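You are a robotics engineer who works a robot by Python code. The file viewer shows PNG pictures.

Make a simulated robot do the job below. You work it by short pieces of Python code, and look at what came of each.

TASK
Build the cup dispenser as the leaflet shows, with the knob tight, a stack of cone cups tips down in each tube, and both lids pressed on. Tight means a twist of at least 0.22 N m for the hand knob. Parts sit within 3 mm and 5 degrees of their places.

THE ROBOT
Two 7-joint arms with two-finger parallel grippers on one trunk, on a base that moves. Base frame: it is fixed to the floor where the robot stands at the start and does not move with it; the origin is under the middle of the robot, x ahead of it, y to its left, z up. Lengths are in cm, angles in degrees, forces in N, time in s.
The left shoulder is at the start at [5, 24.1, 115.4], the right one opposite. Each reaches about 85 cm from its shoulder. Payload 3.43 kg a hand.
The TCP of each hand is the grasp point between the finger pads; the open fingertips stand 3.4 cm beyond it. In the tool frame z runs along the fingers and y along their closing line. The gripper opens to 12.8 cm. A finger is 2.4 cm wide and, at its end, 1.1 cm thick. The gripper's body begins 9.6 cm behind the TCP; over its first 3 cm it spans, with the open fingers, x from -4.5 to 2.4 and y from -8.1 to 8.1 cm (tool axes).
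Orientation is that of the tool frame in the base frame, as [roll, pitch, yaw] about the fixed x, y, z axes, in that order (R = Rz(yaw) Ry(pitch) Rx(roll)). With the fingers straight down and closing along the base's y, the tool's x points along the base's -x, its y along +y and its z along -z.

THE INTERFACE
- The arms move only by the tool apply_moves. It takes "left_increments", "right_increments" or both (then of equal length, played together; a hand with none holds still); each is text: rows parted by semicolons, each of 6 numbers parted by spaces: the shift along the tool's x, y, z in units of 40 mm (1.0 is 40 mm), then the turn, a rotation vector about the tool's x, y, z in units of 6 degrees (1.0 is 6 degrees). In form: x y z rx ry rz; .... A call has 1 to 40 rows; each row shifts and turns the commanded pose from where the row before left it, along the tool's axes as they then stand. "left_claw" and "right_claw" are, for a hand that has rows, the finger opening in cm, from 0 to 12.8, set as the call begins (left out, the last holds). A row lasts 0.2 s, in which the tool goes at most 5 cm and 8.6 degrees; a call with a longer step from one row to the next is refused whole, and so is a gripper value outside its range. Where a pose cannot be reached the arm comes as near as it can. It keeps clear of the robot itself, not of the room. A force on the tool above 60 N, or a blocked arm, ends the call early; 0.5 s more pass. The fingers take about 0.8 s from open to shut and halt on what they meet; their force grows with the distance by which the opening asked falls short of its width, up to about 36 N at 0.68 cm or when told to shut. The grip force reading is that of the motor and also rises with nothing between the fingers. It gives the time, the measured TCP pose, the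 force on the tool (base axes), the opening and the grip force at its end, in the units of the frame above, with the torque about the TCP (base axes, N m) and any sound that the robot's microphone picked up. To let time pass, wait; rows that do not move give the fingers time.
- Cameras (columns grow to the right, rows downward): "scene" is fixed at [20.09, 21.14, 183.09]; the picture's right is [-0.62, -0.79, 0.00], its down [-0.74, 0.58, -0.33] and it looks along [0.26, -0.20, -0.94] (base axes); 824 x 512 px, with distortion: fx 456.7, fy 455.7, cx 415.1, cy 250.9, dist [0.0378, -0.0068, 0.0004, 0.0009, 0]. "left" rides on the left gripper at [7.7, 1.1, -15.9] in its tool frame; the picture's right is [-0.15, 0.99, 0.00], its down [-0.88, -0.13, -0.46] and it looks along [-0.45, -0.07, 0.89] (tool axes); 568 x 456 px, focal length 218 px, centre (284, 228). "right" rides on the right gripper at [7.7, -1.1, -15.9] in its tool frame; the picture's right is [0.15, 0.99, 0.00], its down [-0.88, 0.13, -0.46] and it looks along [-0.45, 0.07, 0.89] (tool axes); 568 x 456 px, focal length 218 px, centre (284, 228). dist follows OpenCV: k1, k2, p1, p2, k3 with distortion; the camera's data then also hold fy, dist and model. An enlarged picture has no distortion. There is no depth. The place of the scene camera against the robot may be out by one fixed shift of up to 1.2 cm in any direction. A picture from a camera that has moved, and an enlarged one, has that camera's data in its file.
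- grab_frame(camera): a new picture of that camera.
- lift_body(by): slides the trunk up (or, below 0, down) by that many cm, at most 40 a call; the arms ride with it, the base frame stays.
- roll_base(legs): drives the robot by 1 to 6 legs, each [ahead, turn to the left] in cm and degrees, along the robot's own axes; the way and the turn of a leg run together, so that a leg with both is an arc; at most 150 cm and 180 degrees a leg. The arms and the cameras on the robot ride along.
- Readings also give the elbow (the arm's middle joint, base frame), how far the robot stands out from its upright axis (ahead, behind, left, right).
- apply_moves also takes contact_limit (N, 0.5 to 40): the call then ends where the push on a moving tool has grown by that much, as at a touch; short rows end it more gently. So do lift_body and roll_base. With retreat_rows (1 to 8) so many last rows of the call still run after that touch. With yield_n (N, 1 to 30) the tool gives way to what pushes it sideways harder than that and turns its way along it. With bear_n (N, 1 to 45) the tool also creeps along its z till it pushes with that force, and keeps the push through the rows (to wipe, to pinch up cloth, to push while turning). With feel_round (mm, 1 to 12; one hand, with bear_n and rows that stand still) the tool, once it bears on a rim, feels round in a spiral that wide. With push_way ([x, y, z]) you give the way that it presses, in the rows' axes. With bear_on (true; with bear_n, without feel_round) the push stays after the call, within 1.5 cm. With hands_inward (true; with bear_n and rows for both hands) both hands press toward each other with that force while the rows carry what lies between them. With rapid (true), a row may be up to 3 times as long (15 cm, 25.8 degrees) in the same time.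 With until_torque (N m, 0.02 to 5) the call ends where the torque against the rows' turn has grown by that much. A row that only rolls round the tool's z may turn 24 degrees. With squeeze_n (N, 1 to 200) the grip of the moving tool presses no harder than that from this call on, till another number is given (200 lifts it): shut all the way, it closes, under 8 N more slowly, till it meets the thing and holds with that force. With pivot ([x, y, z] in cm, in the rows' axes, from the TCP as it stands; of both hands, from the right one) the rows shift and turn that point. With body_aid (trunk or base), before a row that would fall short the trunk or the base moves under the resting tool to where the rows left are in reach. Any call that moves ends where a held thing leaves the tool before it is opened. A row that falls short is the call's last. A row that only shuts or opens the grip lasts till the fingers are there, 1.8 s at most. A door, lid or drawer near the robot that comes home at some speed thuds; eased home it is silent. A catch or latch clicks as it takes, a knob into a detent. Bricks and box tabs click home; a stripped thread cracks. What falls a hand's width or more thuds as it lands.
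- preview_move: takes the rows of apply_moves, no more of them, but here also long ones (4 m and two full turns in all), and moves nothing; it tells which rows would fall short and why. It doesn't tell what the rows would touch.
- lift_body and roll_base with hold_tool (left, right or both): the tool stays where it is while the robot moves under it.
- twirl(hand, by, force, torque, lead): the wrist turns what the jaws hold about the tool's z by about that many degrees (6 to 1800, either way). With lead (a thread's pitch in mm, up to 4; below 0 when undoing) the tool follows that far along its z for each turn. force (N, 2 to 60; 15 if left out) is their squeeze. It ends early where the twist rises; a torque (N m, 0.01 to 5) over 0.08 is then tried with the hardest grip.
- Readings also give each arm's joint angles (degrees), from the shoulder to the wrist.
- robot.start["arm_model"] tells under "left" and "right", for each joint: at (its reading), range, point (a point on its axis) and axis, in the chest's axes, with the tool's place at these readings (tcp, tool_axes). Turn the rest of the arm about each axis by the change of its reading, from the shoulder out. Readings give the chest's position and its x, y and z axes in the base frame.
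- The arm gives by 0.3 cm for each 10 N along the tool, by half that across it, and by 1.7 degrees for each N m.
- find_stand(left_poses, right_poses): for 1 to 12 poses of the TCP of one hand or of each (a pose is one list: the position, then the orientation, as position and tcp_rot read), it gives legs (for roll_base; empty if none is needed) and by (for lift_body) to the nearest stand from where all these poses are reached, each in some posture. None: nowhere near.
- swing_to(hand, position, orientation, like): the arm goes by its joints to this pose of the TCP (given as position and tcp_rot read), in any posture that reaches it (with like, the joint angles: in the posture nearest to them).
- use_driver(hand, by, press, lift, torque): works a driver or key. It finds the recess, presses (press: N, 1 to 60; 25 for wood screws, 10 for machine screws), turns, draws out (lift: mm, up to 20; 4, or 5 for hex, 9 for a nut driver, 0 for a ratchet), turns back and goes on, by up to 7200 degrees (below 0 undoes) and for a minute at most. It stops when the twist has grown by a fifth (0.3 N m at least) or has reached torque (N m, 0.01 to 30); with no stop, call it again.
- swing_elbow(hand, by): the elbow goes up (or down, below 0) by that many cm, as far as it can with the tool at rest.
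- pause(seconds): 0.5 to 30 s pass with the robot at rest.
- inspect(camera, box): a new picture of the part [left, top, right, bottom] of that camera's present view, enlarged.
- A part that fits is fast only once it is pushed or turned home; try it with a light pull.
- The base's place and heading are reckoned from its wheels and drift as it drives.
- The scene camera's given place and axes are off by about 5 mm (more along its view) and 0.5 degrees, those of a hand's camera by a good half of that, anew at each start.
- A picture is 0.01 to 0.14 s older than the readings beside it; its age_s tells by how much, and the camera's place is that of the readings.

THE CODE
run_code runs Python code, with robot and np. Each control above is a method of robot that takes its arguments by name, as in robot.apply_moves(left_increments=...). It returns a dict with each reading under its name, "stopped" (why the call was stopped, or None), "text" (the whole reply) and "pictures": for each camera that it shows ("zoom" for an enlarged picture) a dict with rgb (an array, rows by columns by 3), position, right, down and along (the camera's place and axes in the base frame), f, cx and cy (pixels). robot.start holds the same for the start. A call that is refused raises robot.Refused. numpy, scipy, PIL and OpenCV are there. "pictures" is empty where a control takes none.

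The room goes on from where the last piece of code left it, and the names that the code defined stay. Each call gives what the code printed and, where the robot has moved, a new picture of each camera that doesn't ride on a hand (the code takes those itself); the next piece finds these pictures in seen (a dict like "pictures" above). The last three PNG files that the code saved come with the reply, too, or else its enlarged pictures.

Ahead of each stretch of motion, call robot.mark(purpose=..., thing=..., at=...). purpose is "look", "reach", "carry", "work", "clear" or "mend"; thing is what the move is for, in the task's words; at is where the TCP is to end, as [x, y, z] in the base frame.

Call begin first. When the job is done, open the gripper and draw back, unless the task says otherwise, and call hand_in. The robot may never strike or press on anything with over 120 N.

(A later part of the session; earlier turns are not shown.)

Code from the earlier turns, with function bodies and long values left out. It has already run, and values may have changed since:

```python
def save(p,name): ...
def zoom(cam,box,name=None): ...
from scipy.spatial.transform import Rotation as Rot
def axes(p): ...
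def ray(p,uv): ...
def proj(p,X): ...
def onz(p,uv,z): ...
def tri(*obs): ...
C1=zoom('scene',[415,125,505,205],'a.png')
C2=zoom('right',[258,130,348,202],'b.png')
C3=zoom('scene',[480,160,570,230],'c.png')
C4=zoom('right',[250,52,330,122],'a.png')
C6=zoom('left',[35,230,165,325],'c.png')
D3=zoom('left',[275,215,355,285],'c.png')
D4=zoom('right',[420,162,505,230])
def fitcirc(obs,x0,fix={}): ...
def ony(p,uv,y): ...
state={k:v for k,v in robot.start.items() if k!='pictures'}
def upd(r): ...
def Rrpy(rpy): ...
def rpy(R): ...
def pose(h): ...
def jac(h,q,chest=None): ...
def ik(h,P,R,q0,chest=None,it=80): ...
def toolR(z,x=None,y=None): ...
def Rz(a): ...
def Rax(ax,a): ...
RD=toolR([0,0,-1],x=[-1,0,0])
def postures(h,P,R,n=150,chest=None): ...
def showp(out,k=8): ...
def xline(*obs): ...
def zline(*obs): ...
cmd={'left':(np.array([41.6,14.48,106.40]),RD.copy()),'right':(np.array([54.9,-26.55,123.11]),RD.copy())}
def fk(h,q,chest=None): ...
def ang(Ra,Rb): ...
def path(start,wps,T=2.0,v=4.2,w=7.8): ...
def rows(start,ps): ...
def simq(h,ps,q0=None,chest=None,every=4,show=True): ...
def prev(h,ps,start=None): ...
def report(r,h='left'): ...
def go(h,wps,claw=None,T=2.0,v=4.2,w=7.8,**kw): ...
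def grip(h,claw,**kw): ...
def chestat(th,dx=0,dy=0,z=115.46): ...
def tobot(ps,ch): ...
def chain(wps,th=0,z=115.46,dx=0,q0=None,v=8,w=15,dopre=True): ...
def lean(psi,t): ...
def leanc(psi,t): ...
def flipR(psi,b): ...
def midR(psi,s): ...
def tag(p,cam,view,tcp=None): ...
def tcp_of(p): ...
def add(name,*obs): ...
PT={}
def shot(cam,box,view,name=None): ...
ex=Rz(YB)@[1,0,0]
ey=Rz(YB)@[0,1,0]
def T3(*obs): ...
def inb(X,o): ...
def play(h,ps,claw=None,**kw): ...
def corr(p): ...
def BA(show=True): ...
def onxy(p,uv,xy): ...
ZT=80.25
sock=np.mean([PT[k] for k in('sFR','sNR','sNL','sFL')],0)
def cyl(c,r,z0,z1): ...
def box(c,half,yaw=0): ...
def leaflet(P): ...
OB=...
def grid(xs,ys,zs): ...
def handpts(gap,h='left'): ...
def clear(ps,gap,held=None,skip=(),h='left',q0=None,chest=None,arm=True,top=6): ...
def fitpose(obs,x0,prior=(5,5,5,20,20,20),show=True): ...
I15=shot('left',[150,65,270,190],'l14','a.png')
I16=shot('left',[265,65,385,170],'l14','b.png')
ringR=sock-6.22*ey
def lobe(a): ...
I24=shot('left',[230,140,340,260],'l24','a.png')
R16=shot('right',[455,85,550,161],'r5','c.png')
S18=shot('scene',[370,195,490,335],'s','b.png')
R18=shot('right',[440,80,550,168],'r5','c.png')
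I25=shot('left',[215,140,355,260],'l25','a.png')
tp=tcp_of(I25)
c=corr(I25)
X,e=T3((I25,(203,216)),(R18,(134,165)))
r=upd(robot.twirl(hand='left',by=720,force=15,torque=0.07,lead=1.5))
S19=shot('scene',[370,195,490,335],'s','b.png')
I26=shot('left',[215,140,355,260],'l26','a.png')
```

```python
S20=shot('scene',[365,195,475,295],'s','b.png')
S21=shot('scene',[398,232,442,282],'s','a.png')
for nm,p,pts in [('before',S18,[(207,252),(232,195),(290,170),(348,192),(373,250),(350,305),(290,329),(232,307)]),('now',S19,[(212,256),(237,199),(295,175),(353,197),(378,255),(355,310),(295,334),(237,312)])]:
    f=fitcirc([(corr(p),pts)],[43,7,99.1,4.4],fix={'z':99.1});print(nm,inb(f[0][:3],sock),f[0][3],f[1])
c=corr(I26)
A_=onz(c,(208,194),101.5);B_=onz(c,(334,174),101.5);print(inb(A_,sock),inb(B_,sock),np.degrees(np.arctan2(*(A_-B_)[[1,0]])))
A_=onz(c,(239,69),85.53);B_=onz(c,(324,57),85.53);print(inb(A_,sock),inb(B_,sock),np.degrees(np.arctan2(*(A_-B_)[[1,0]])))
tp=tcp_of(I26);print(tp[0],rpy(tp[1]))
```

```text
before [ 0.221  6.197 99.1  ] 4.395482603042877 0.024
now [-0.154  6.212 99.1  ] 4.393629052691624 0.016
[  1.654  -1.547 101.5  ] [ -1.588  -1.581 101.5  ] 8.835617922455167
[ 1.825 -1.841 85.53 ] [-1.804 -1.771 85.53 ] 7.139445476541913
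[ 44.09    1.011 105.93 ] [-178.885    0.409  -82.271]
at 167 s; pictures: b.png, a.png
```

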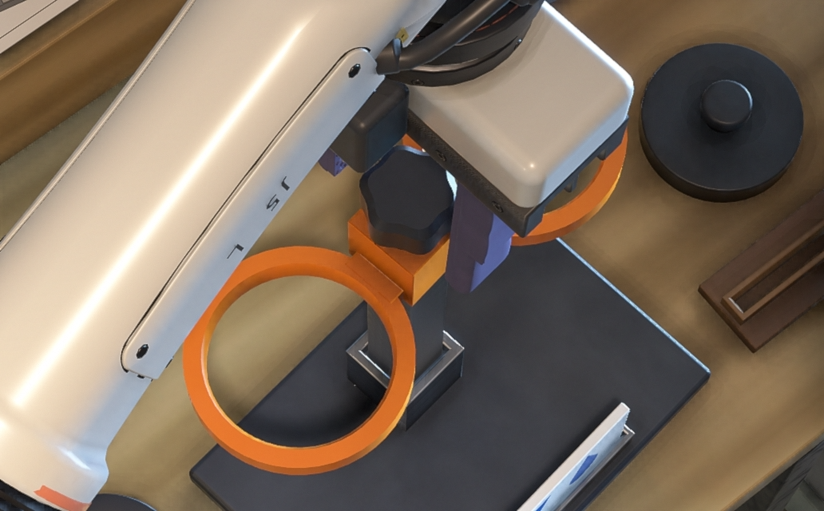

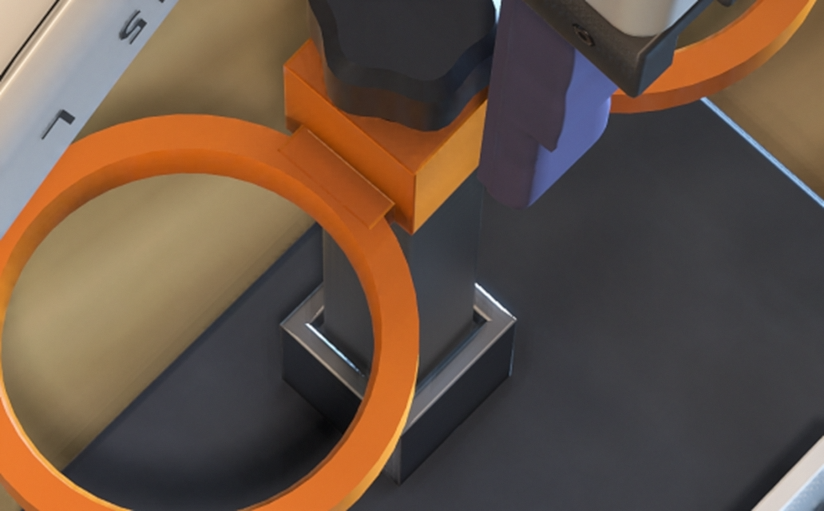

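```python
pm,Rm=pose('left');cmd['left']=((pm+tp[0])/2+[0,0,0.12],Rot.from_matrix([Rm,tp[1]]).mean().as_matrix())
Rk3=Rz(97.7)@RD;Pk3=np.array([44.19,1.0,105.95])
robot.mark(purpose='work',thing='hand knob',at=list(map(float,Pk3)))
r=play('left',[(Pk3,Rk3)]*5,claw=0.0,squeeze_n=200)
T0=np.array(state['left_ft_torque'])
ps=[(Pk3,Rk3@Rz(1.2*(k+1))) for k in range(40)]
r=play('left',ps,bear_n=14,until_torque=0.30)
print({k:v for k,v in r.items() if not k.startswith('right') and k not in('text','pictures')})
S22=shot('scene',[370,195,490,335],'s','b.png')
print('base NR',onz(corr(S22),(589,266),81.3))
```

```text
t 168.3 stopped: None | pos [ 44.23   0.91 105.73] dev [ 0.04 -0.09 -0.22] 0.22 deg F [0.7, 0.7, 2.6] T [0.02, 0.04, -0.02] gap 3.56 grip 35.8
  q [101.6, 11.9, -79.0, 84.8, -79.4, 104.0, -7.0] elbow [34.92, 28.41, 121.72] chest [0.0, -0.06, 115.15]
   left_mean force : [0.16, -0.07, 1.23]
   right_mean force : [-0.42, 0.27, 0.3]
   left joints allow a turn about the tool's z of : [160.0, -180.0]
t 173.0 stopped: stopped in row 11 (left hand): the torque grew by the amount asked; the commanded pose is now the measured one | pos [ 44.25   0.88 105.73] dev [ 0.06 -0.12 -0.22] 36.90 deg F [-1.1, 1.0, 0.4] T [0.02, 0.06, 0.07] gap 3.56 grip 35.8
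  q [101.2, 11.7, -78.5, 84.5, -79.8, 104.5, -18.1] elbow [35.06, 28.55, 121.57] chest [-0.01, -0.05, 115.13]
   left joints allow a turn about the tool's z of : [150.0, -190.0]
   stopped in row 11 (left hand) : the torque grew by the amount asked; the commanded pose is now the measured one
  cmd now [ 44.19   1.   105.95] fit 0.23
{'stopped': 'stopped in row 11 (left hand): the torque grew by the amount asked; the commanded pose is now the measured one', 'time_s': 173.0, 'left_position': [44.25, 0.88, 105.73], 'left_tcp_rot': [179.8, 0.0, -93.4], 'left_wrist_force': [-1.1, 1.0, 0.4], 'left_ft_torque': [0.02, 0.06, 0.07], 'left_finger_gap': 3.56, 'left_gripper_force': 35.8, 'left_joint angles': [101.2, 11.7, -78.5, 84.5, -79.8, 104.5, -18.1], 'left_elbow': [35.06, 28.55, 121.57], "left joints allow a turn about the tool's z of": [150.0, -190.0], 'trunk travel left (down, up)': [-32.3, 7.8], 'robot x, y, heading': [-0.08, 0.22, -0.0], 'stands out': [59.4, 28.0, 34.7, 34.6], 'chest position': [-0.01, -0.05, 115.13], 'chest axes': [[1.0, 0.0, 0.0002], [0.0, 1.0, -0.0001], [-0.0002, 0.0001, 1.0]], 'stopped in row 11 (left hand)': 'the torque grew by the amount asked; the commanded pose is now the measured one'}
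base NR [ 35.846 -10.218  81.3  ]
at 173 s; pictures: scene, b.png
```

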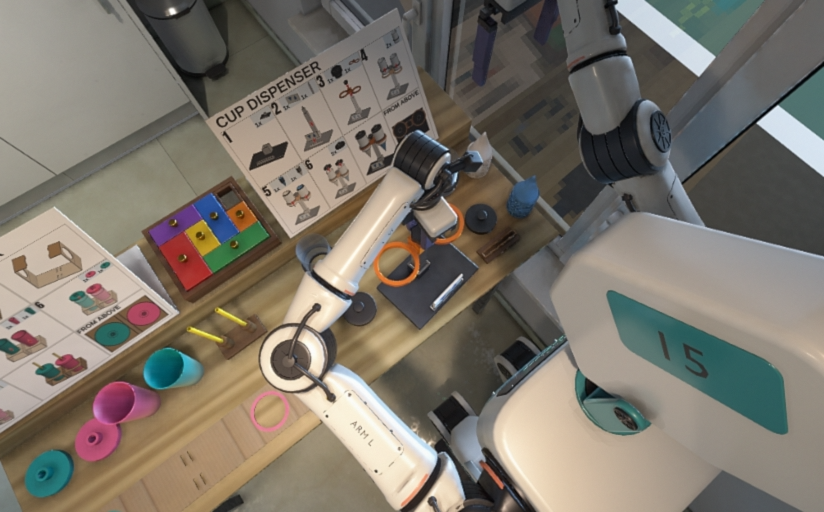

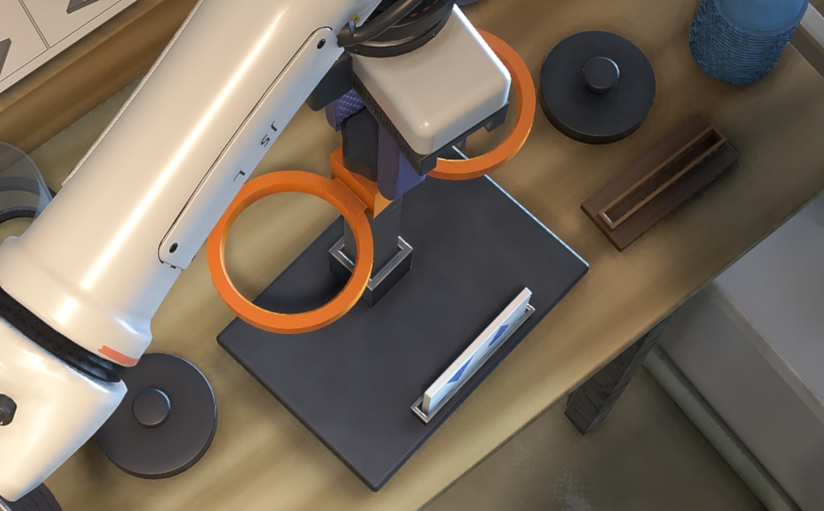

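```python
pm,Rm=pose('left');cmd['left']=(Pk3-[0,0,0.1],Rm)
robot.mark(purpose='work',thing='hand knob',at=list(map(float,Pk3)))
p0,R0_=cmd['left']
ps=[(p0,R0_@Rz(a_)) for a_ in(0.5,1.0,1.5,2.0,2.4,2.4,2.4,2.4)]
r=play('left',ps,bear_n=10,bear_on=True,until_torque=0.36)
print(state['left_tcp_rot'])
r=upd(robot.pause(seconds=0.5));print(r['left_ft_torque'],r['left_mean force'],r['left_tcp_rot'])
S22=shot('scene',[370,195,490,335],'s','b.png')
```

```text
t 175.9 stopped: None | pos [ 44.24   0.92 105.73] dev [ 0.05 -0.08 -0.12] 0.85 deg F [-0.2, 0.5, 10.7] T [0.1, 0.11, 0.25] gap 3.56 grip 36.3
  q [101.0, 11.8, -78.3, 84.7, -80.0, 104.5, -19.7] elbow [35.03, 28.47, 121.3] chest [-0.05, -0.06, 115.15]
   left_mean force : [0.28, 0.79, 10.35]
   left_still pressing with : 10
   right_mean force : [0.03, -0.36, -0.21]
   left joints allow a turn about the tool's z of : [150.0, -230.0]
[179.8, -0.3, -95.0]
[0.14, 0.09, 0.2] [-0.16, 0.4, 10.17] [179.8, -0.3, -95.1]
at 176 s; pictures: scene, b.png
```

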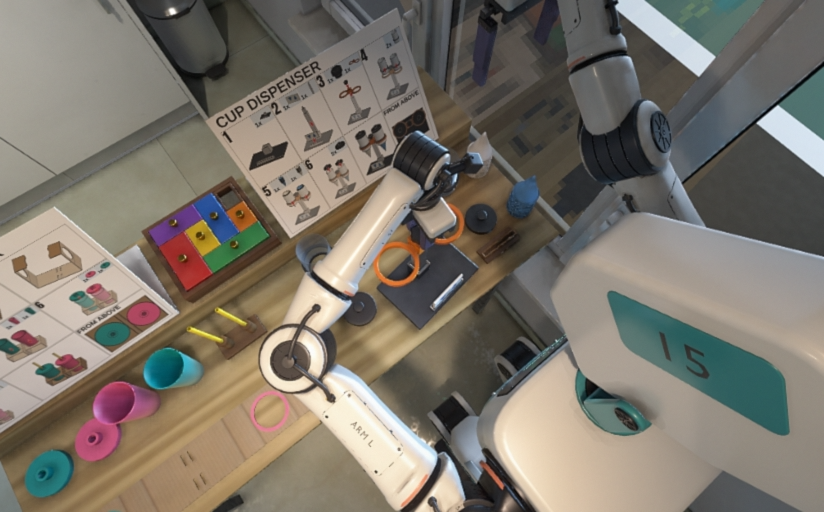

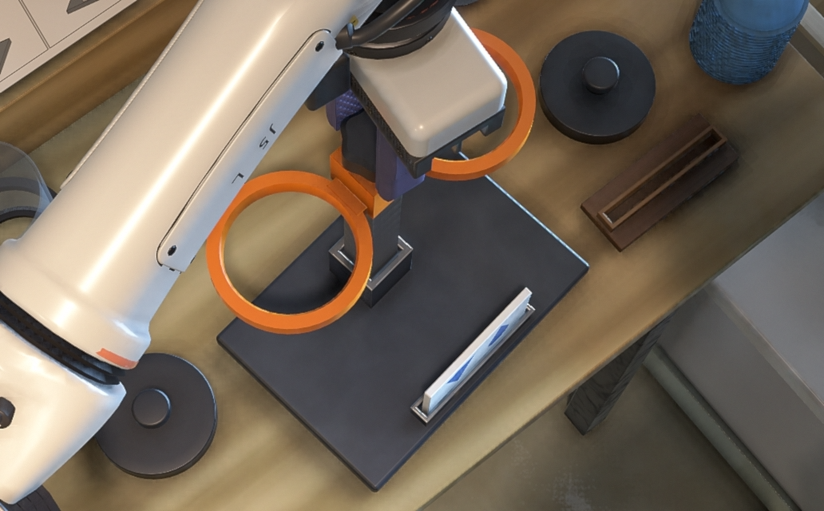

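```python
R0_=R0_@Rz(2.4);cmd['left']=(p0,R0_)
ps=[(p0,R0_@Rz(a_)) for a_ in(0.5,1.0,1.5,2.0,2.3,2.3,2.3)]
r=play('left',ps,bear_n=10,bear_on=True,until_torque=0.22)
print(state['left_tcp_rot'])
r=upd(robot.pause(seconds=0.5));print(r['left_ft_torque'],r['left_mean force'],r['left_tcp_rot'])
S23=shot('scene',[370,195,490,335],'s','b.png')
```

```text
t 178.8 stopped: None | pos [ 44.24   0.92 105.73] dev [ 0.05 -0.08 -0.12] 0.89 deg F [0.2, 0.6, 9.9] T [0.13, 0.07, 0.3] gap 3.56 grip 36.4
  q [100.9, 11.8, -78.2, 84.7, -80.1, 104.6, -21.9] elbow [35.03, 28.47, 121.3] chest [-0.05, -0.06, 115.15]
   left_mean force : [-0.23, 0.88, 9.77]
   left_still pressing with : 10
   right_mean force : [0.0, -0.07, -0.24]
   left joints allow a turn about the tool's z of : [150.0, -200.0]
[179.7, -0.4, -97.3]
[0.1, 0.09, 0.27] [0.26, 0.59, 10.14] [179.7, -0.4, -97.4]
at 179 s; pictures: scene, b.png
```

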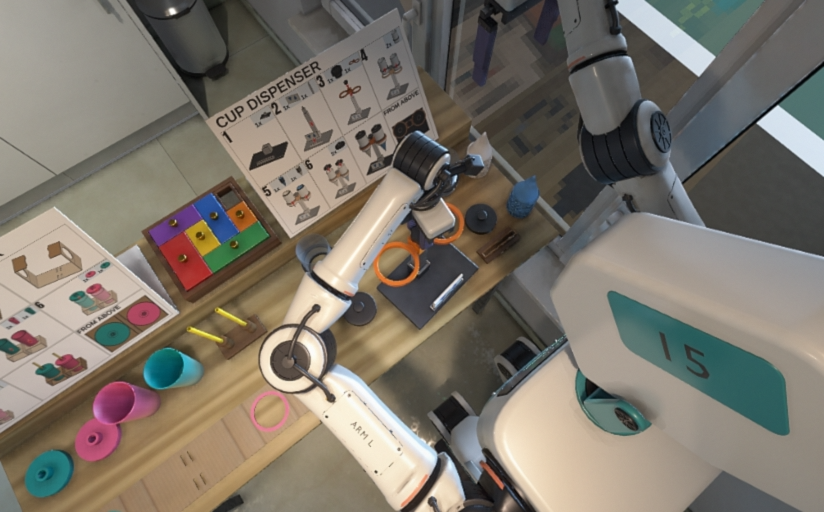

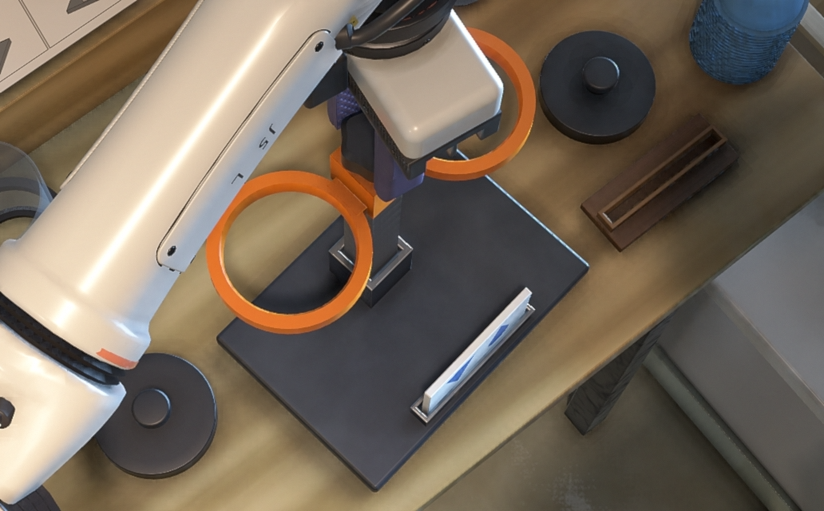

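```python
R0_=R0_@Rz(2.3);cmd['left']=(p0,R0_)
ps=[(p0,R0_@Rz(a_)) for a_ in(0.7,1.4,2.1,2.7,3.0,3.0)]
r=play('left',ps,bear_n=10,bear_on=True,until_torque=0.16)
print(state['left_tcp_rot'])
r=upd(robot.pause(seconds=0.5));print(r['left_ft_torque'],r['left_mean force'],r['left_tcp_rot'])
S24=shot('scene',[370,195,490,335],'s','b.png')
I27=shot('left',[215,140,355,260],'l27','a.png')
```

```text
t 180.3 stopped: stopped in row 3 (left hand): the torque grew by the amount asked; the commanded pose is now the measured one | pos [ 44.24   0.91 105.73] dev [ 0.05 -0.09 -0.12] 3.10 deg F [1.1, 0.2, 0.0] T [-0.02, 0.02, 0.01] gap 3.56 grip 35.9
  q [100.9, 11.8, -78.1, 84.8, -80.0, 104.6, -22.4] elbow [35.14, 28.56, 121.38] chest [0.0, -0.06, 115.13]
   left joints allow a turn about the tool's z of : [150.0, -200.0]
   stopped in row 3 (left hand) : the torque grew by the amount asked; the commanded pose is now the measured one
  cmd now [ 44.19   1.   105.85] fit 0.15
[179.8, -0.2, -98.0]
[0.0, 0.01, 0.01] [0.29, 0.2, 0.09] [179.8, -0.2, -98.0]
at 181 s; pictures: scene, b.png, a.png
```

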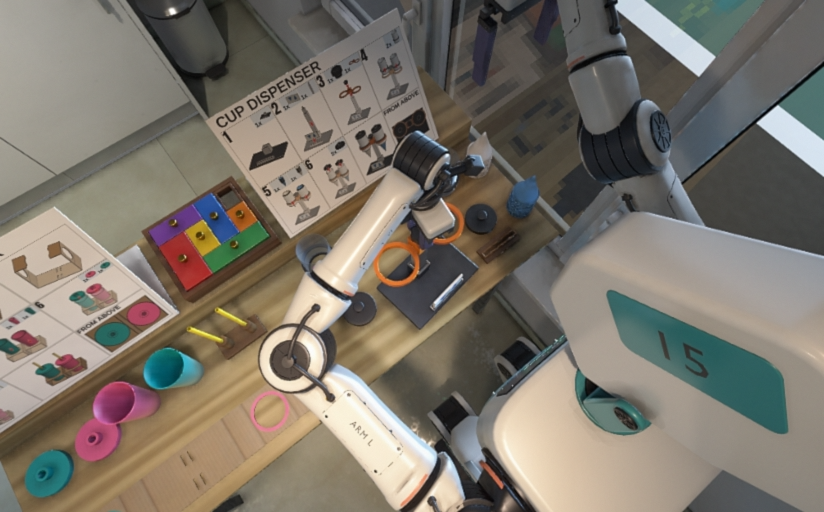

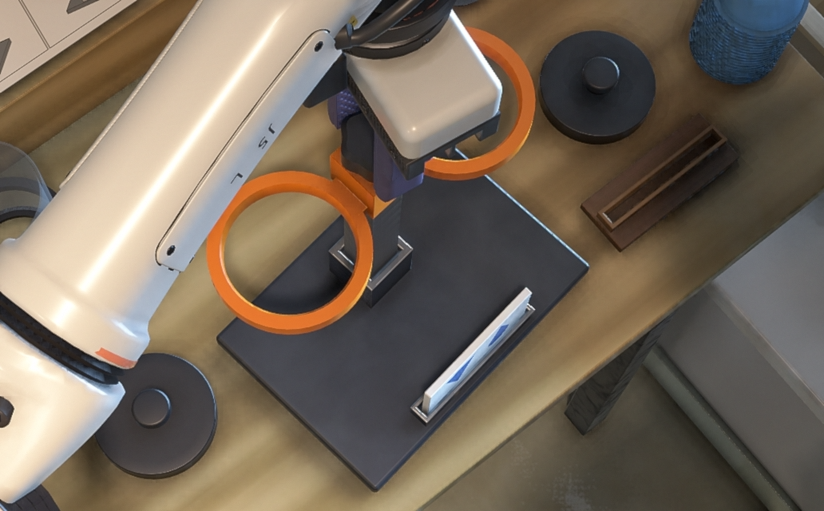

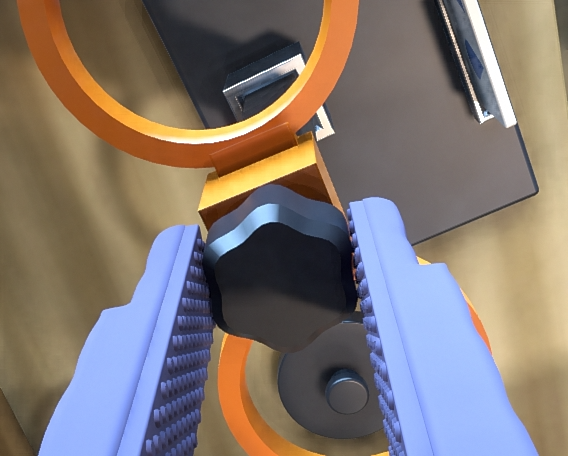

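```python
pm,Rm=pose('left');cmd['left']=(p0,Rm);R0_=Rm
ps=[(p0,R0_@Rz(a_)) for a_ in(0.8,1.6,2.3,3.0,3.6,4.2,4.7,5.0,5.0,5.0)]
r=play('left',ps,until_torque=0.42)
print(state['left_tcp_rot'])
r=upd(robot.pause(seconds=0.5));print(r['left_ft_torque'],r['left_mean force'],r['left_tcp_rot'])
S24=shot('scene',[370,195,490,335],'s','b.png')
I28=shot('left',[215,140,355,260],'l28','a.png')
```

```text
t 181.9 stopped: stopped in row 4 (left hand): the torque grew by the amount asked; the commanded pose is now the measured one | pos [ 44.28   0.91 105.73] dev [ 0.09 -0.09 -0.12] 4.11 deg F [0.2, -0.2, 0.6] T [0.02, 0.03, 0.03] gap 3.56 grip 36.5
  q [103.3, 12.2, -81.3, 84.6, -77.5, 102.2, -24.1] elbow [34.7, 28.8, 122.49] chest [0.01, -0.05, 115.12]
   left joints allow a turn about the tool's z of : [150.0, -200.0]
   stopped in row 4 (left hand) : the torque grew by the amount asked; the commanded pose is now the measured one
  cmd now [ 44.19   1.   105.85] fit 0.18
[179.6, -0.3, -98.9]
[0.02, -0.05, -0.02] [-0.63, -0.5, -0.04] [179.6, -0.3, -98.9]
at 182 s; pictures: scene, b.png, a.png
```

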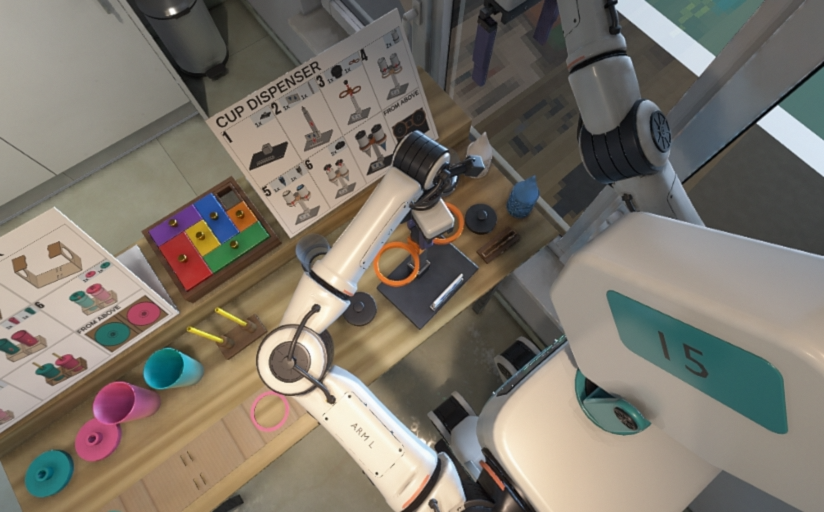

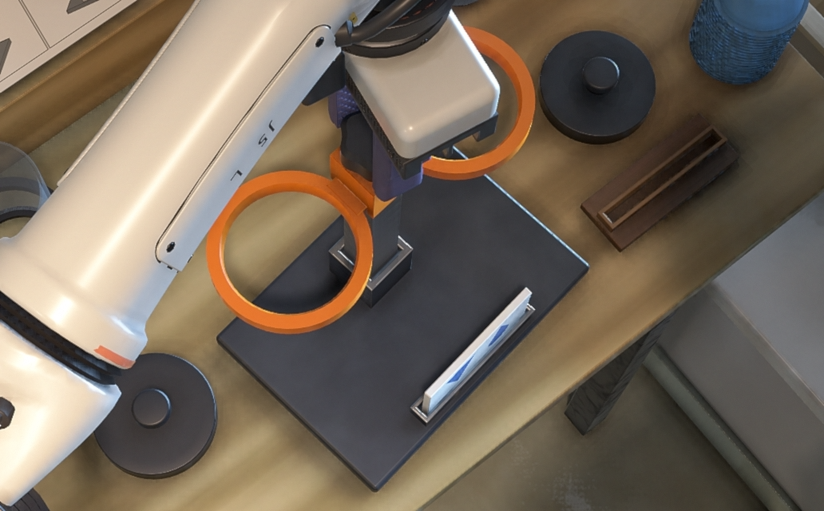

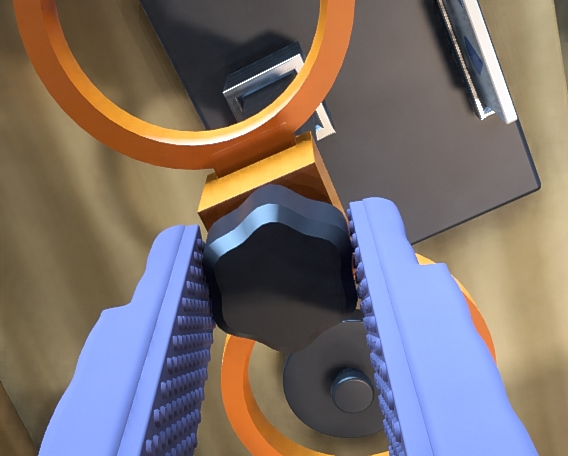

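```python
def fc(obs,x0,fix={}): return fitcirc([(corr(p),pts) for p,pts in obs],x0,fix)
T1=shot('scene',[415,140,475,205],'s','a.png')
T2=shot('right',[295,150,350,202],'r6','b.png')
print('tubeR top',fc([(C1,[(213,215),(235,275),(310,306),(385,278),(410,220),(385,165),(310,138),(240,165)]),(C2,[(318,325),(345,250),(420,215),(490,240),(518,300),(490,375),(410,412),(345,390)]),(I15,[(205,287),(225,302),(280,294),(340,268),(356,249),(325,236),(270,244),(220,268)])],[58,-17,92,3.5]))
print('tubeR collar',fc([(C1,[(192,330),(220,390),(300,421),(375,395),(405,335)]),(C2,[(279,260),(305,195),(385,154),(455,175)]),(I15,[(417,398),(400,424),(370,442)])],[58,-17,84,4]))
print('tubeL top',fc([(D3,[(184,380),(215,310),(310,271),(400,295),(438,365)]),(D4,[(268,320),(290,260),(350,213),(420,194),(470,210),(484,255),(450,325),(390,370),(320,381),(280,362)])],[58,17,92,3.5]))
print('tubeL collar top',fc([(D3,[(146,225),(175,160),(275,109),(370,145),(403,210)]),(D4,[(107,255),(135,185),(200,130),(270,111),(315,135)])],[58,17,85,4]))
print('tubeL bottom',fc([(D3,[(165,130),(200,88),(260,67),(320,80),(352,113)]),(D4,[(64,215),(85,160),(130,120),(190,103),(85,255)])],[58,17,81,3.4]))
print('blue tip',T3((C3,(485,111)),(C4,(242,168)),(I16,(217,68))),'white tip',T3((C1,(573,42)),(C6,(79,364)),(I15,(351,104))))
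print('blue rim',fc([(C4,[(141,205),(243,80),(346,200),(240,325),(175,115),(315,285)]),(C3,[(322,235),(350,175),(360,305),(425,327),(495,298),(517,245)]),(I16,[(162,282),(190,301),(230,302),(270,291),(296,266)])],[42,-28,88,3]))
print('blue bottom',fc([(C3,[(277,335),(300,392),(370,423),(425,410)]),(I16,[(176,432),(200,449),(235,452),(275,443),(297,420)])],[42,-28,81,3]))
```

```text
tubeR top (array([ 58.491, -17.417,  92.084,   3.418]), 0.094)
tubeR collar (array([ 58.413, -17.474,  84.548,   4.102]), 0.085)
tubeL top (array([58.939, 18.081, 92.099,  3.414]), 0.036)
tubeL collar top (array([58.932, 18.002, 84.631,  4.072]), 0.081)
tubeL bottom (array([58.919, 18.043, 80.667,  3.511]), 0.044)
blue tip (array([ 42.053, -28.71 ,  95.807]), [0.1, 0.08, 0.04]) white tip (array([ 56.883, -27.567,  95.827]), [0.02, 0.03, 0.03])
blue rim (array([ 42.016, -28.696,  87.574,   3.067]), 0.052)
blue bottom (array([ 42.043, -28.837,  80.058,   3.142]), 0.03)
at 182 s; pictures: a.png, b.png
```

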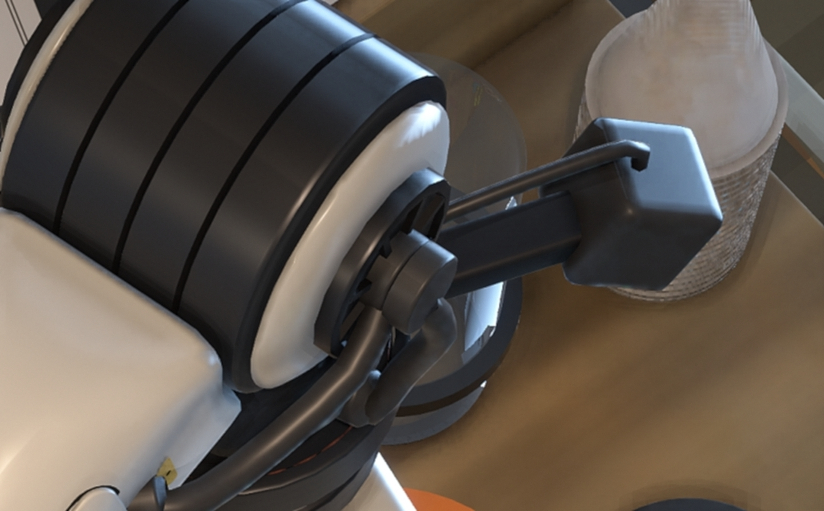

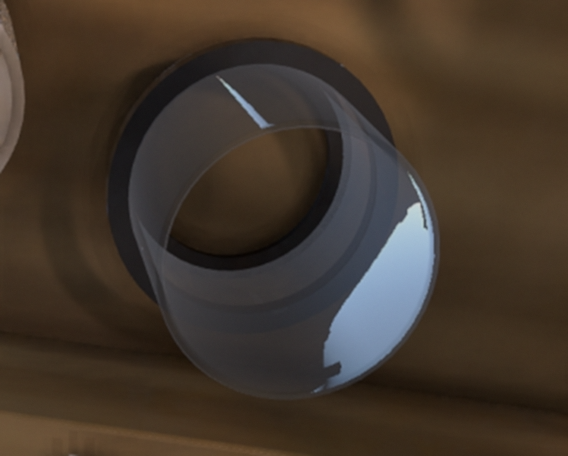

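```python
del OB['knob']
OB['knob']=cyl(sock,1.95,101,104.3)
tubeR=np.array([58.48,-17.44,0]);tubeL=np.array([58.93,18.06,0])
OB['tubeR']=cyl(tubeR,3.45,80,92.1);OB['tubeL']=cyl(tubeL,3.45,80,92.1)
def rhand():
    p,R=cmd['right'];a=box([0,0,0],np.array([1.3,8.4,6.5]));b=box([0,0,0],np.array([4.6,8.3,9]));c=box([0,0,0],np.array([2.6,2.6,2.8]))
    def f(P):
        L=(P-p)@R;return np.minimum(np.minimum(a(L-[0,0,-3.1]),b(L-[0,0,-18.6])),c(L-[7.9,-1.1,-17]))
    return f
OB['rhand']=rhand()
Rt=leanc(-38,25);print(Rt)
gR=np.array([tubeR[0],tubeR[1],90.5]);Pt=gR-Rt[:,2]*1.9+[0,0,0.12]
p0,R0_=cmd['left'];R1_=R0_@Rz(-2.0)
psA=path((p0,R1_),[(p0+[0,0,4.0],None,2.5),(np.array([53,-9,104]),Rt),(Pt+[0,0,7.5],Rt),(Pt+[0,0,4.2],Rt,2.5)],T=1.8)
Q=clear(psA[2:],8.6,top=8);print(np.round(Q[-1]));print(prev('left',psA))
psB=path(psA[-1],[(Pt,Rt)])
Q=clear(psB,8.6,q0=Q[-1],top=8,skip=('tubeR',));print(np.round(Q[-1]));print(prev('left',psA+psB))
def cylpts(c,r,z0,z1,P,R):
    W=np.array([[c[0]+r*np.cos(a),c[1]+r*np.sin(a),z] for a in np.linspace(0,2*np.pi,12,endpoint=False) for z in np.linspace(z0,z1,4)]);return (W-P)@R
held=np.vstack([cylpts(tubeR,3.42,80.25,92.1,Pt,Rt),cylpts(tubeR,4.1,83.9,84.6,Pt,Rt)])
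Pt2=np.array([ringR[0],ringR[1],99.1+0.6])+(Pt-[tubeR[0],tubeR[1],ZT])
psC=path((Pt,Rt),[(Pt+[0,0,2.5],Rt,2.5),(np.array([54.5,-7,Pt2[2]-0.5]),Rt),(Pt2+[0,0,2.0],Rt),(Pt2,Rt,1.5)],T=1.8)
Q=clear(psC[1:],6.8,held,q0=Q[-1],top=8,skip=('tubeR',));print(np.round(Q[-1]));print(prev('left',psA+psB+psC))
```

```text
[[ 0.714 -0.616  0.333]
 [-0.558 -0.788 -0.26 ]
 [ 0.423  0.    -0.906]]
rows 14 [(('cam', 'rhand'), (0.0, 11)), (('finger', 'tubeR'), (1.2, 13)), (('finger', 'knob'), (1.3, 1)), (('finger', 'post'), (2.5, 2)), (('finger', 'ringR'), (2.5, 6)), (('wrist', 'rhand'), (2.6, 11)), (('finger', 'whitec'), (3.3, 13)), (('forearm', 'rhand'), (3.8, 12))]
[ 94. -13. -90.  50. -98.  69.  27.]
every row is in reach
rows 3 [(('finger', 'shelf'), (1.7, 2)), (('finger', 'leaflet'), (2.3, 2)), (('cam', 'rhand'), (2.4, 0)), (('finger', 'white'), (2.9, 2)), (('finger', 'whitec'), (3.3, 2)), (('wrist', 'rhand'), (3.7, 0)), (('forearm', 'rhand'), (4.2, 0)), (('body', 'ringR'), (4.5, 2))]
[  90.  -13.  -92.   50. -100.   65.   28.]
every row is in reach
rows 11 [(('cam', 'rhand'), (0.3, 1)), (('held', 'knob'), (0.3, 10)), (('held', 'ringR'), (0.6, 10)), (('held', 'post'), (1.3, 10)), (('held', 'leaflet'), (1.4, 0)), (('held', 'shelf'), (1.6, 0)), (('held', 'table'), (2.9, 0)), (('held', 'white'), (3.6, 0))]
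[110.  15. -79.  99. -87.  86.  48.]
every row is in reach
at 182 s; pictures: scene
```

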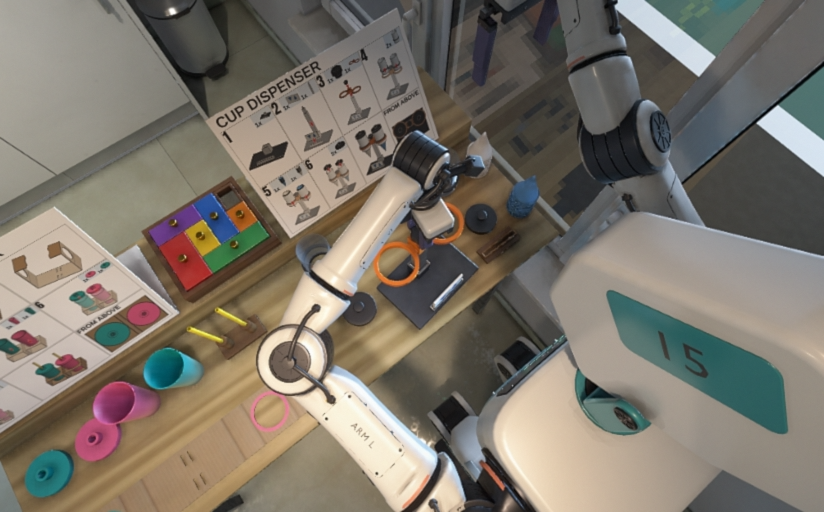

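```python
pre=Pt-Rt[:,2]*4.6
psA=path((p0,R1_),[(p0+[0,0,4.6],None,2.5),(np.array([52.5,-5.5,105.5]),Rt),(pre+[-0.6,2.0,3.0],Rt),(pre,Rt,2.5)],T=1.8)
Q=clear(psA[2:],8.6,top=8);print(np.round(Q[-1]));pv=prev('left',psA);print(pv)
robot.mark(purpose='work',thing='hand knob',at=list(map(float,p0)))
r=play('left',[(p0,R0_@Rz(-1.0)),(p0,R1_)])
robot.mark(purpose='clear',thing='hand knob',at=list(map(float,p0+[0,0,4.6])))
r=grip('left',8.6)
robot.mark(purpose='reach',thing='right tube',at=list(map(float,Pt)))
r=play('left',psA)
I29=shot('left',[170,90,400,290],'l29','a.png')
S25=shot('scene',[365,195,475,295],'s','b.png')
R25=shot('right',[380,60,560,200],'r7','c.png')
print(tcp_of(I29)[0],pre)
```

```text
rows 14 [(('cam', 'rhand'), (0.7, 12)), (('finger', 'knob'), (1.3, 2)), (('finger', 'tubeR'), (1.7, 13)), (('finger', 'post'), (2.8, 3)), (('finger', 'ringR'), (3.3, 8)), (('finger', 'whitec'), (4.8, 13)), (('wrist', 'rhand'), (4.9, 13)), (('body', 'ringR'), (5.1, 13))]
[ 94.  -9. -90.  59. -99.  70.  32.]
every row is in reach
t 183.1 stopped: None | pos [ 44.27   0.9  105.81] dev [ 0.08 -0.1  -0.04] 0.16 deg F [-0.3, 0.5, 0.5] T [-0.01, -0.12, -0.05] gap 3.56 grip 35.7
  q [105.8, 12.4, -84.7, 84.3, -74.8, 99.8, -22.9] elbow [34.61, 28.91, 123.73] chest [0.0, -0.06, 115.15]
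   left joints allow a turn about the tool's z of : [150.0, -230.0]
t 184.3 stopped: None | pos [ 44.29   0.87 105.81] dev [ 0.1  -0.13 -0.04] 0.36 deg F [-0.3, -0.3, -0.2] T [0.03, 0.0, 0.0] gap 8.61 grip 0.0
  q [105.8, 12.4, -84.7, 84.3, -74.8, 99.7, -22.8] elbow [34.61, 28.91, 123.73] chest [0.01, -0.06, 115.15]
   left_mean force : [-0.08, 0.24, -0.12]
   right_mean force : [-0.14, -0.02, -0.01]
   left joints allow a turn about the tool's z of : [150.0, -230.0]
t 187.8 stopped: None | pos [ 56.29 -15.93  96.38] dev [-0.025 -0.181 -0.131] 0.35 deg F [0.5, 0.1, -0.5] T [0.04, 0.0, 0.0] gap 8.61 grip 0.1
  q [95.4, -9.0, -93.0, 58.7, -96.2, 67.8, 32.0] elbow [35.32, 17.51, 117.86] chest [0.01, -0.07, 115.15]
   left joints allow a turn about the tool's z of : [200.0, -140.0]
[ 56.089 -15.85   96.572] [ 56.315 -15.749  96.511]
at 188 s; pictures: scene, a.png, b.png, c.png
```

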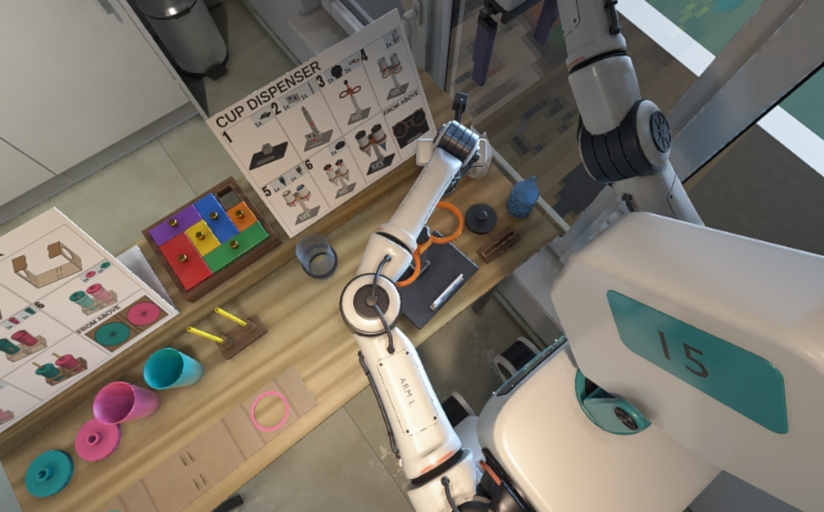

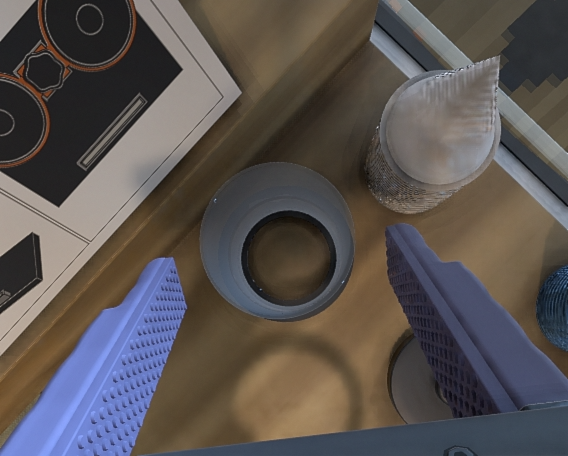

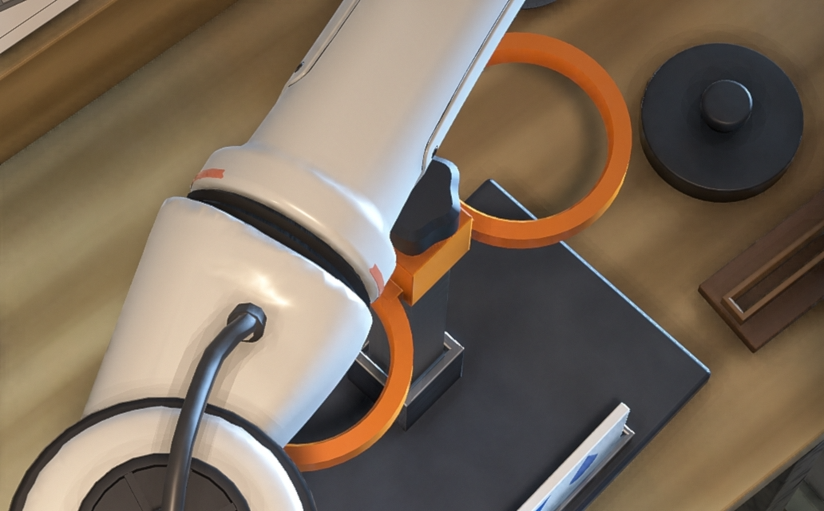

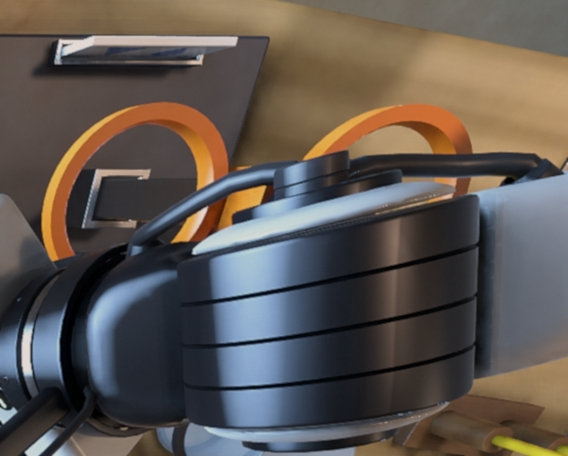

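```python
f=fc([(I29,[(200,240),(222,185),(276,162),(331,183),(355,240),(335,297),(280,322),(223,299)])],[58,-17,92.1,3.4],fix={'z':92.1});print('tube top',f)
print('ledge',fc([(I29,[(246,258),(259,227),(290,215),(320,227),(333,258),(320,290),(290,302),(259,290)])],[58,-17,80.5,2.7],fix={'z':80.55}))
tp=tcp_of(I29);rel=tp[1].T@(f[0][:3]-tp[0]);print('rel',rel)
fr=fc([(S25,[(510,32),(575,46),(620,92),(632,145),(615,198),(575,231),(525,239),(480,228)])],[45,-5,99.1,4.4],fix={'z':99.1});print('ringR',inb(fr[0][:3],sock),fr)
fl=fc([(S25,[(412,345),(402,402),(365,447),(310,462)])],[43,7,99.1,4.4],fix={'z':99.1,'r':4.4});print('ringL',inb(fl[0][:3],sock),fl)
Pt=Pt+Rt[:,1]*rel[1]*0.7
robot.mark(purpose='reach',thing='right tube',at=list(map(float,Pt)))
r=go('left',[(Pt,Rt)],v=2.2,T=1.5)
r=grip('left',0.0,squeeze_n=16)
I30=shot('left',[185,110,385,300],'l30','a.png')
tp=tcp_of(I30);print(tp[0],pose('left')[0],Pt)
```

```text
tube top (array([ 58.339, -17.414,  92.1  ,   3.524]), 0.036)
ledge (array([ 58.375, -17.502,  80.55 ,   2.959]), 0.014)
rel [ 0.585 -0.175  5.209]
ringR [-0.084 -6.254 99.1  ] (array([44.996, -5.228, 99.1  ,  4.369]), 0.073)
ringL [-0.026  6.211 99.1  ] (array([43.265,  7.117, 99.1  ,  4.4  ]), 0.074)
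t 189.2 stopped: None | pos [ 57.91 -16.9   92.21] dev [-0.013 -0.051 -0.132] 0.39 deg F [0.0, 0.6, 0.0] T [0.0, 0.02, 0.01] gap 8.61 grip 0.0
  q [90.6, -13.2, -94.9, 49.9, -97.5, 63.9, 27.7] elbow [34.65, 15.02, 115.37] chest [0.01, -0.06, 115.15]
   left joints allow a turn about the tool's z of : [200.0, -140.0]
t 190.7 stopped: None | pos [ 57.93 -16.89  92.22] dev [ 0.007 -0.041 -0.122] 0.38 deg F [-0.9, -0.3, 0.3] T [0.05, -0.04, 0.01] gap 6.96 grip 13.5
  q [90.6, -13.2, -95.0, 49.9, -97.7, 63.9, 28.3] elbow [34.65, 15.02, 115.37] chest [0.01, -0.06, 115.15]
   left_mean force : [0.22, -0.02, 0.03]
   right_mean force : [0.2, -0.03, 0.03]
   left joints allow a turn about the tool's z of : [200.0, -140.0]
[ 57.873 -16.816  92.331] [ 57.93 -16.89  92.22] [ 57.923 -16.849  92.342]
at 191 s; pictures: scene, a.png
```

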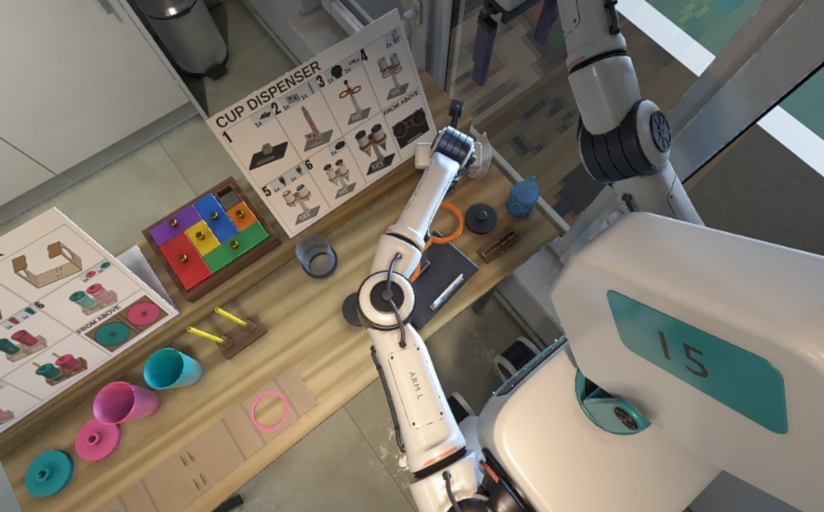

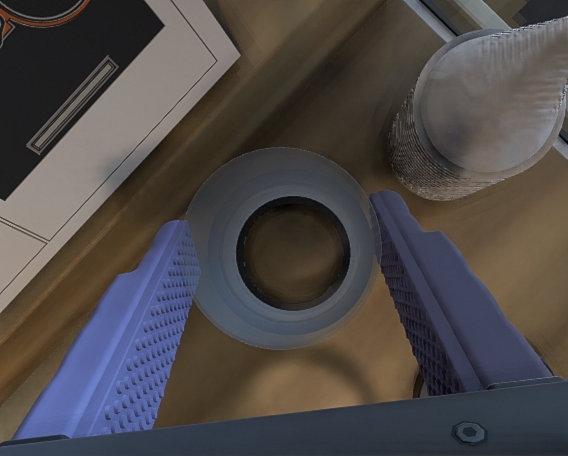

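```python
ft=fc([(I30,[(186,238),(212,175),(280,147),(348,175),(378,248),(350,320),(280,350),(212,320)])],[58,-17,92.1,3.5],fix={'z':92.1});fb=fc([(I30,[(243,254),(258,216),(293,202),(329,217),(344,254),(329,290),(293,305),(258,290)])],[58,-17,80.5,2.7],fix={'z':80.5})
print(ft,fb)
cb=(ft[0][:3]+fb[0][:3])/2;cb[2]=ZT
offT=tp[0]-cb;print(offT)
ringR=sock-6.24*ey-0.05*ex;ringL=sock+6.21*ey-0.03*ex
Pt2=np.array([ringR[0],ringR[1],101.0+0.1])+offT
held=np.vstack([cylpts(cb,3.5,80.25,92.1,Pt,Rt),cylpts(cb,4.1,83.9,84.6,Pt,Rt)])
psC=path(cmd['left'],[(Pt+[-0.2,0.6,2.0],Rt,2.2),(np.array([56.5,-7,99]),Rt),(np.array([54.5,-4.5,Pt2[2]+1.0]),Rt),(Pt2+[0,0,1.2],Rt,3.5),(Pt2,Rt,1.0)],T=1.8)
Q=clear(psC[1:],7.0,held,top=8,skip=('tubeR',));print(np.round(Q[-1]));pv=prev('left',psC);print(pv)
```

```text
(array([ 58.524, -17.323,  92.1  ,   3.416]), 0.064) (array([ 58.523, -17.353,  80.5  ,   2.886]), 0.022)
[-0.651  0.522 12.081]
rows 13 [(('held', 'knob'), (0.5, 12)), (('held', 'post'), (1.5, 11)), (('held', 'shelf'), (1.6, 0)), (('held', 'leaflet'), (1.7, 0)), (('held', 'table'), (2.0, 0)), (('held', 'ringR'), (2.0, 12)), (('cam', 'rhand'), (3.0, 1)), (('finger', 'shelf'), (3.8, 0))]
[114.  16. -81.  97. -83.  84.  47.]
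every row is in reach
at 191 s; pictures: scene
```

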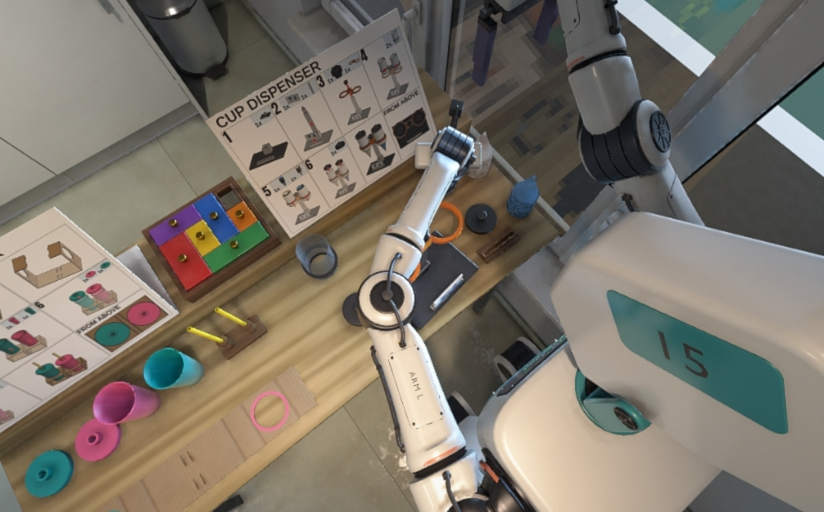

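```python
psC=path(cmd['left'],[(Pt+[-0.2,0.6,2.0],Rt,2.2),(np.array([56.5,-7.5,99]),Rt),(np.array([54.5,-5.8,Pt2[2]+1.0]),Rt),(Pt2+[0,-0.2,1.2],Rt,3.2),(Pt2,Rt,0.9)],T=1.8)
robot.mark(purpose='carry',thing='right tube',at=list(map(float,Pt2-[0,0,5.6])))
r=play('left',psC)
I31=shot('left',[185,110,385,300],'l31','a.png')
S26=shot('scene',[400,175,490,255],'s','b.png')
R26=shot('right',[380,60,520,172],'r8','c.png')
print(tcp_of(I31)[0],Pt2)
```

```text
t 193.8 stopped: None | pos [ 44.67  -4.53 113.25] dev [0.293 0.157 0.069] 0.35 deg F [-0.3, -0.3, -0.6] T [0.0, 0.0, 0.02] gap 6.95 grip 13.8
  q [114.1, 15.6, -81.7, 96.5, -82.9, 83.9, 46.6] elbow [32.79, 30.5, 127.67] chest [0.02, -0.05, 115.19]
   left joints allow a turn about the tool's z of : [210.0, -130.0]
[ 44.699  -4.536 113.313] [ 44.377  -4.687 113.181]
at 194 s; pictures: scene, a.png, b.png, c.png
```

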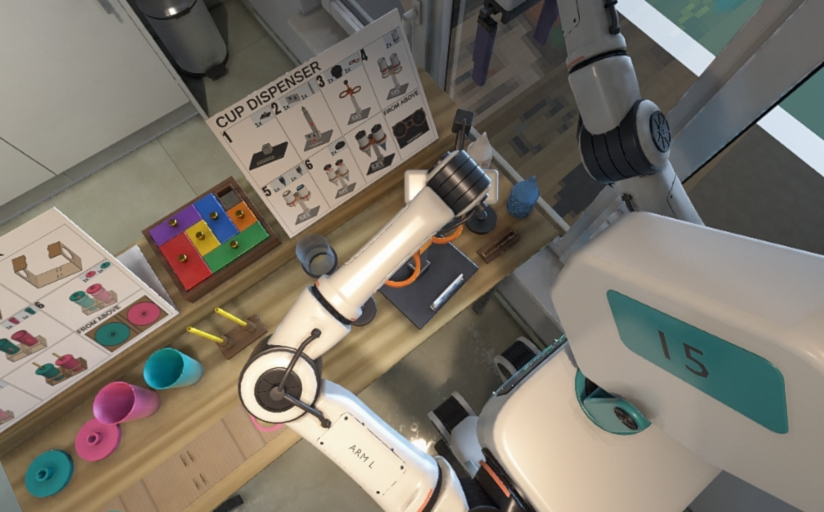

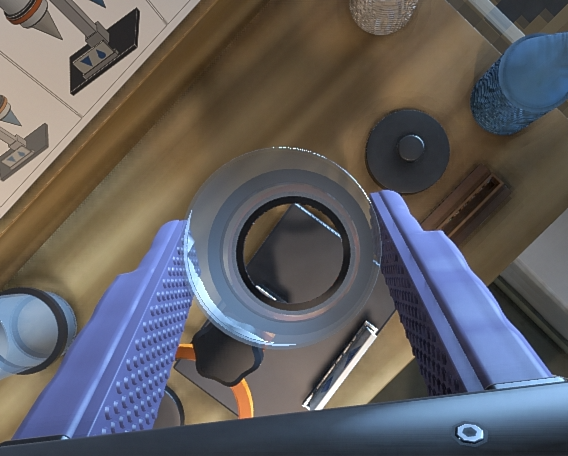

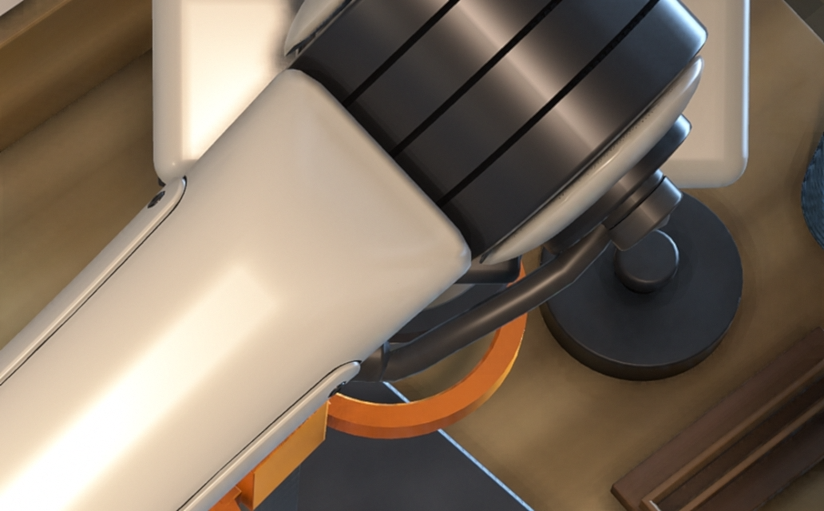

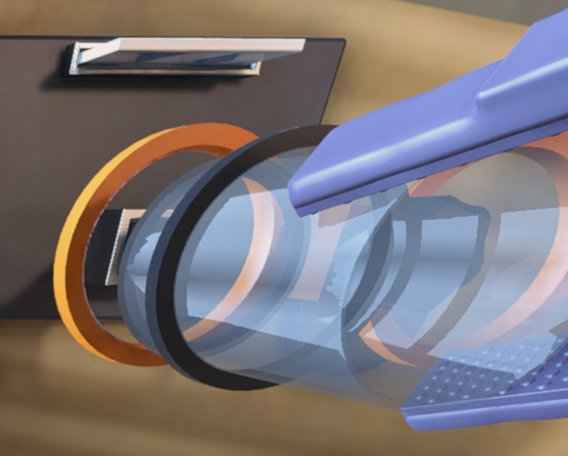

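```python
I32=shot('left',[240,165,345,265],'l31','a.png')
R27=shot('right',[385,80,485,165],'r8','c.png')
print(state['left_position'],fk('left',state['left_joint angles'])[0])
```

```text
[44.67, -4.53, 113.25] [ 44.772  -4.661 113.14 ]
at 194 s; pictures: a.png, c.png
```

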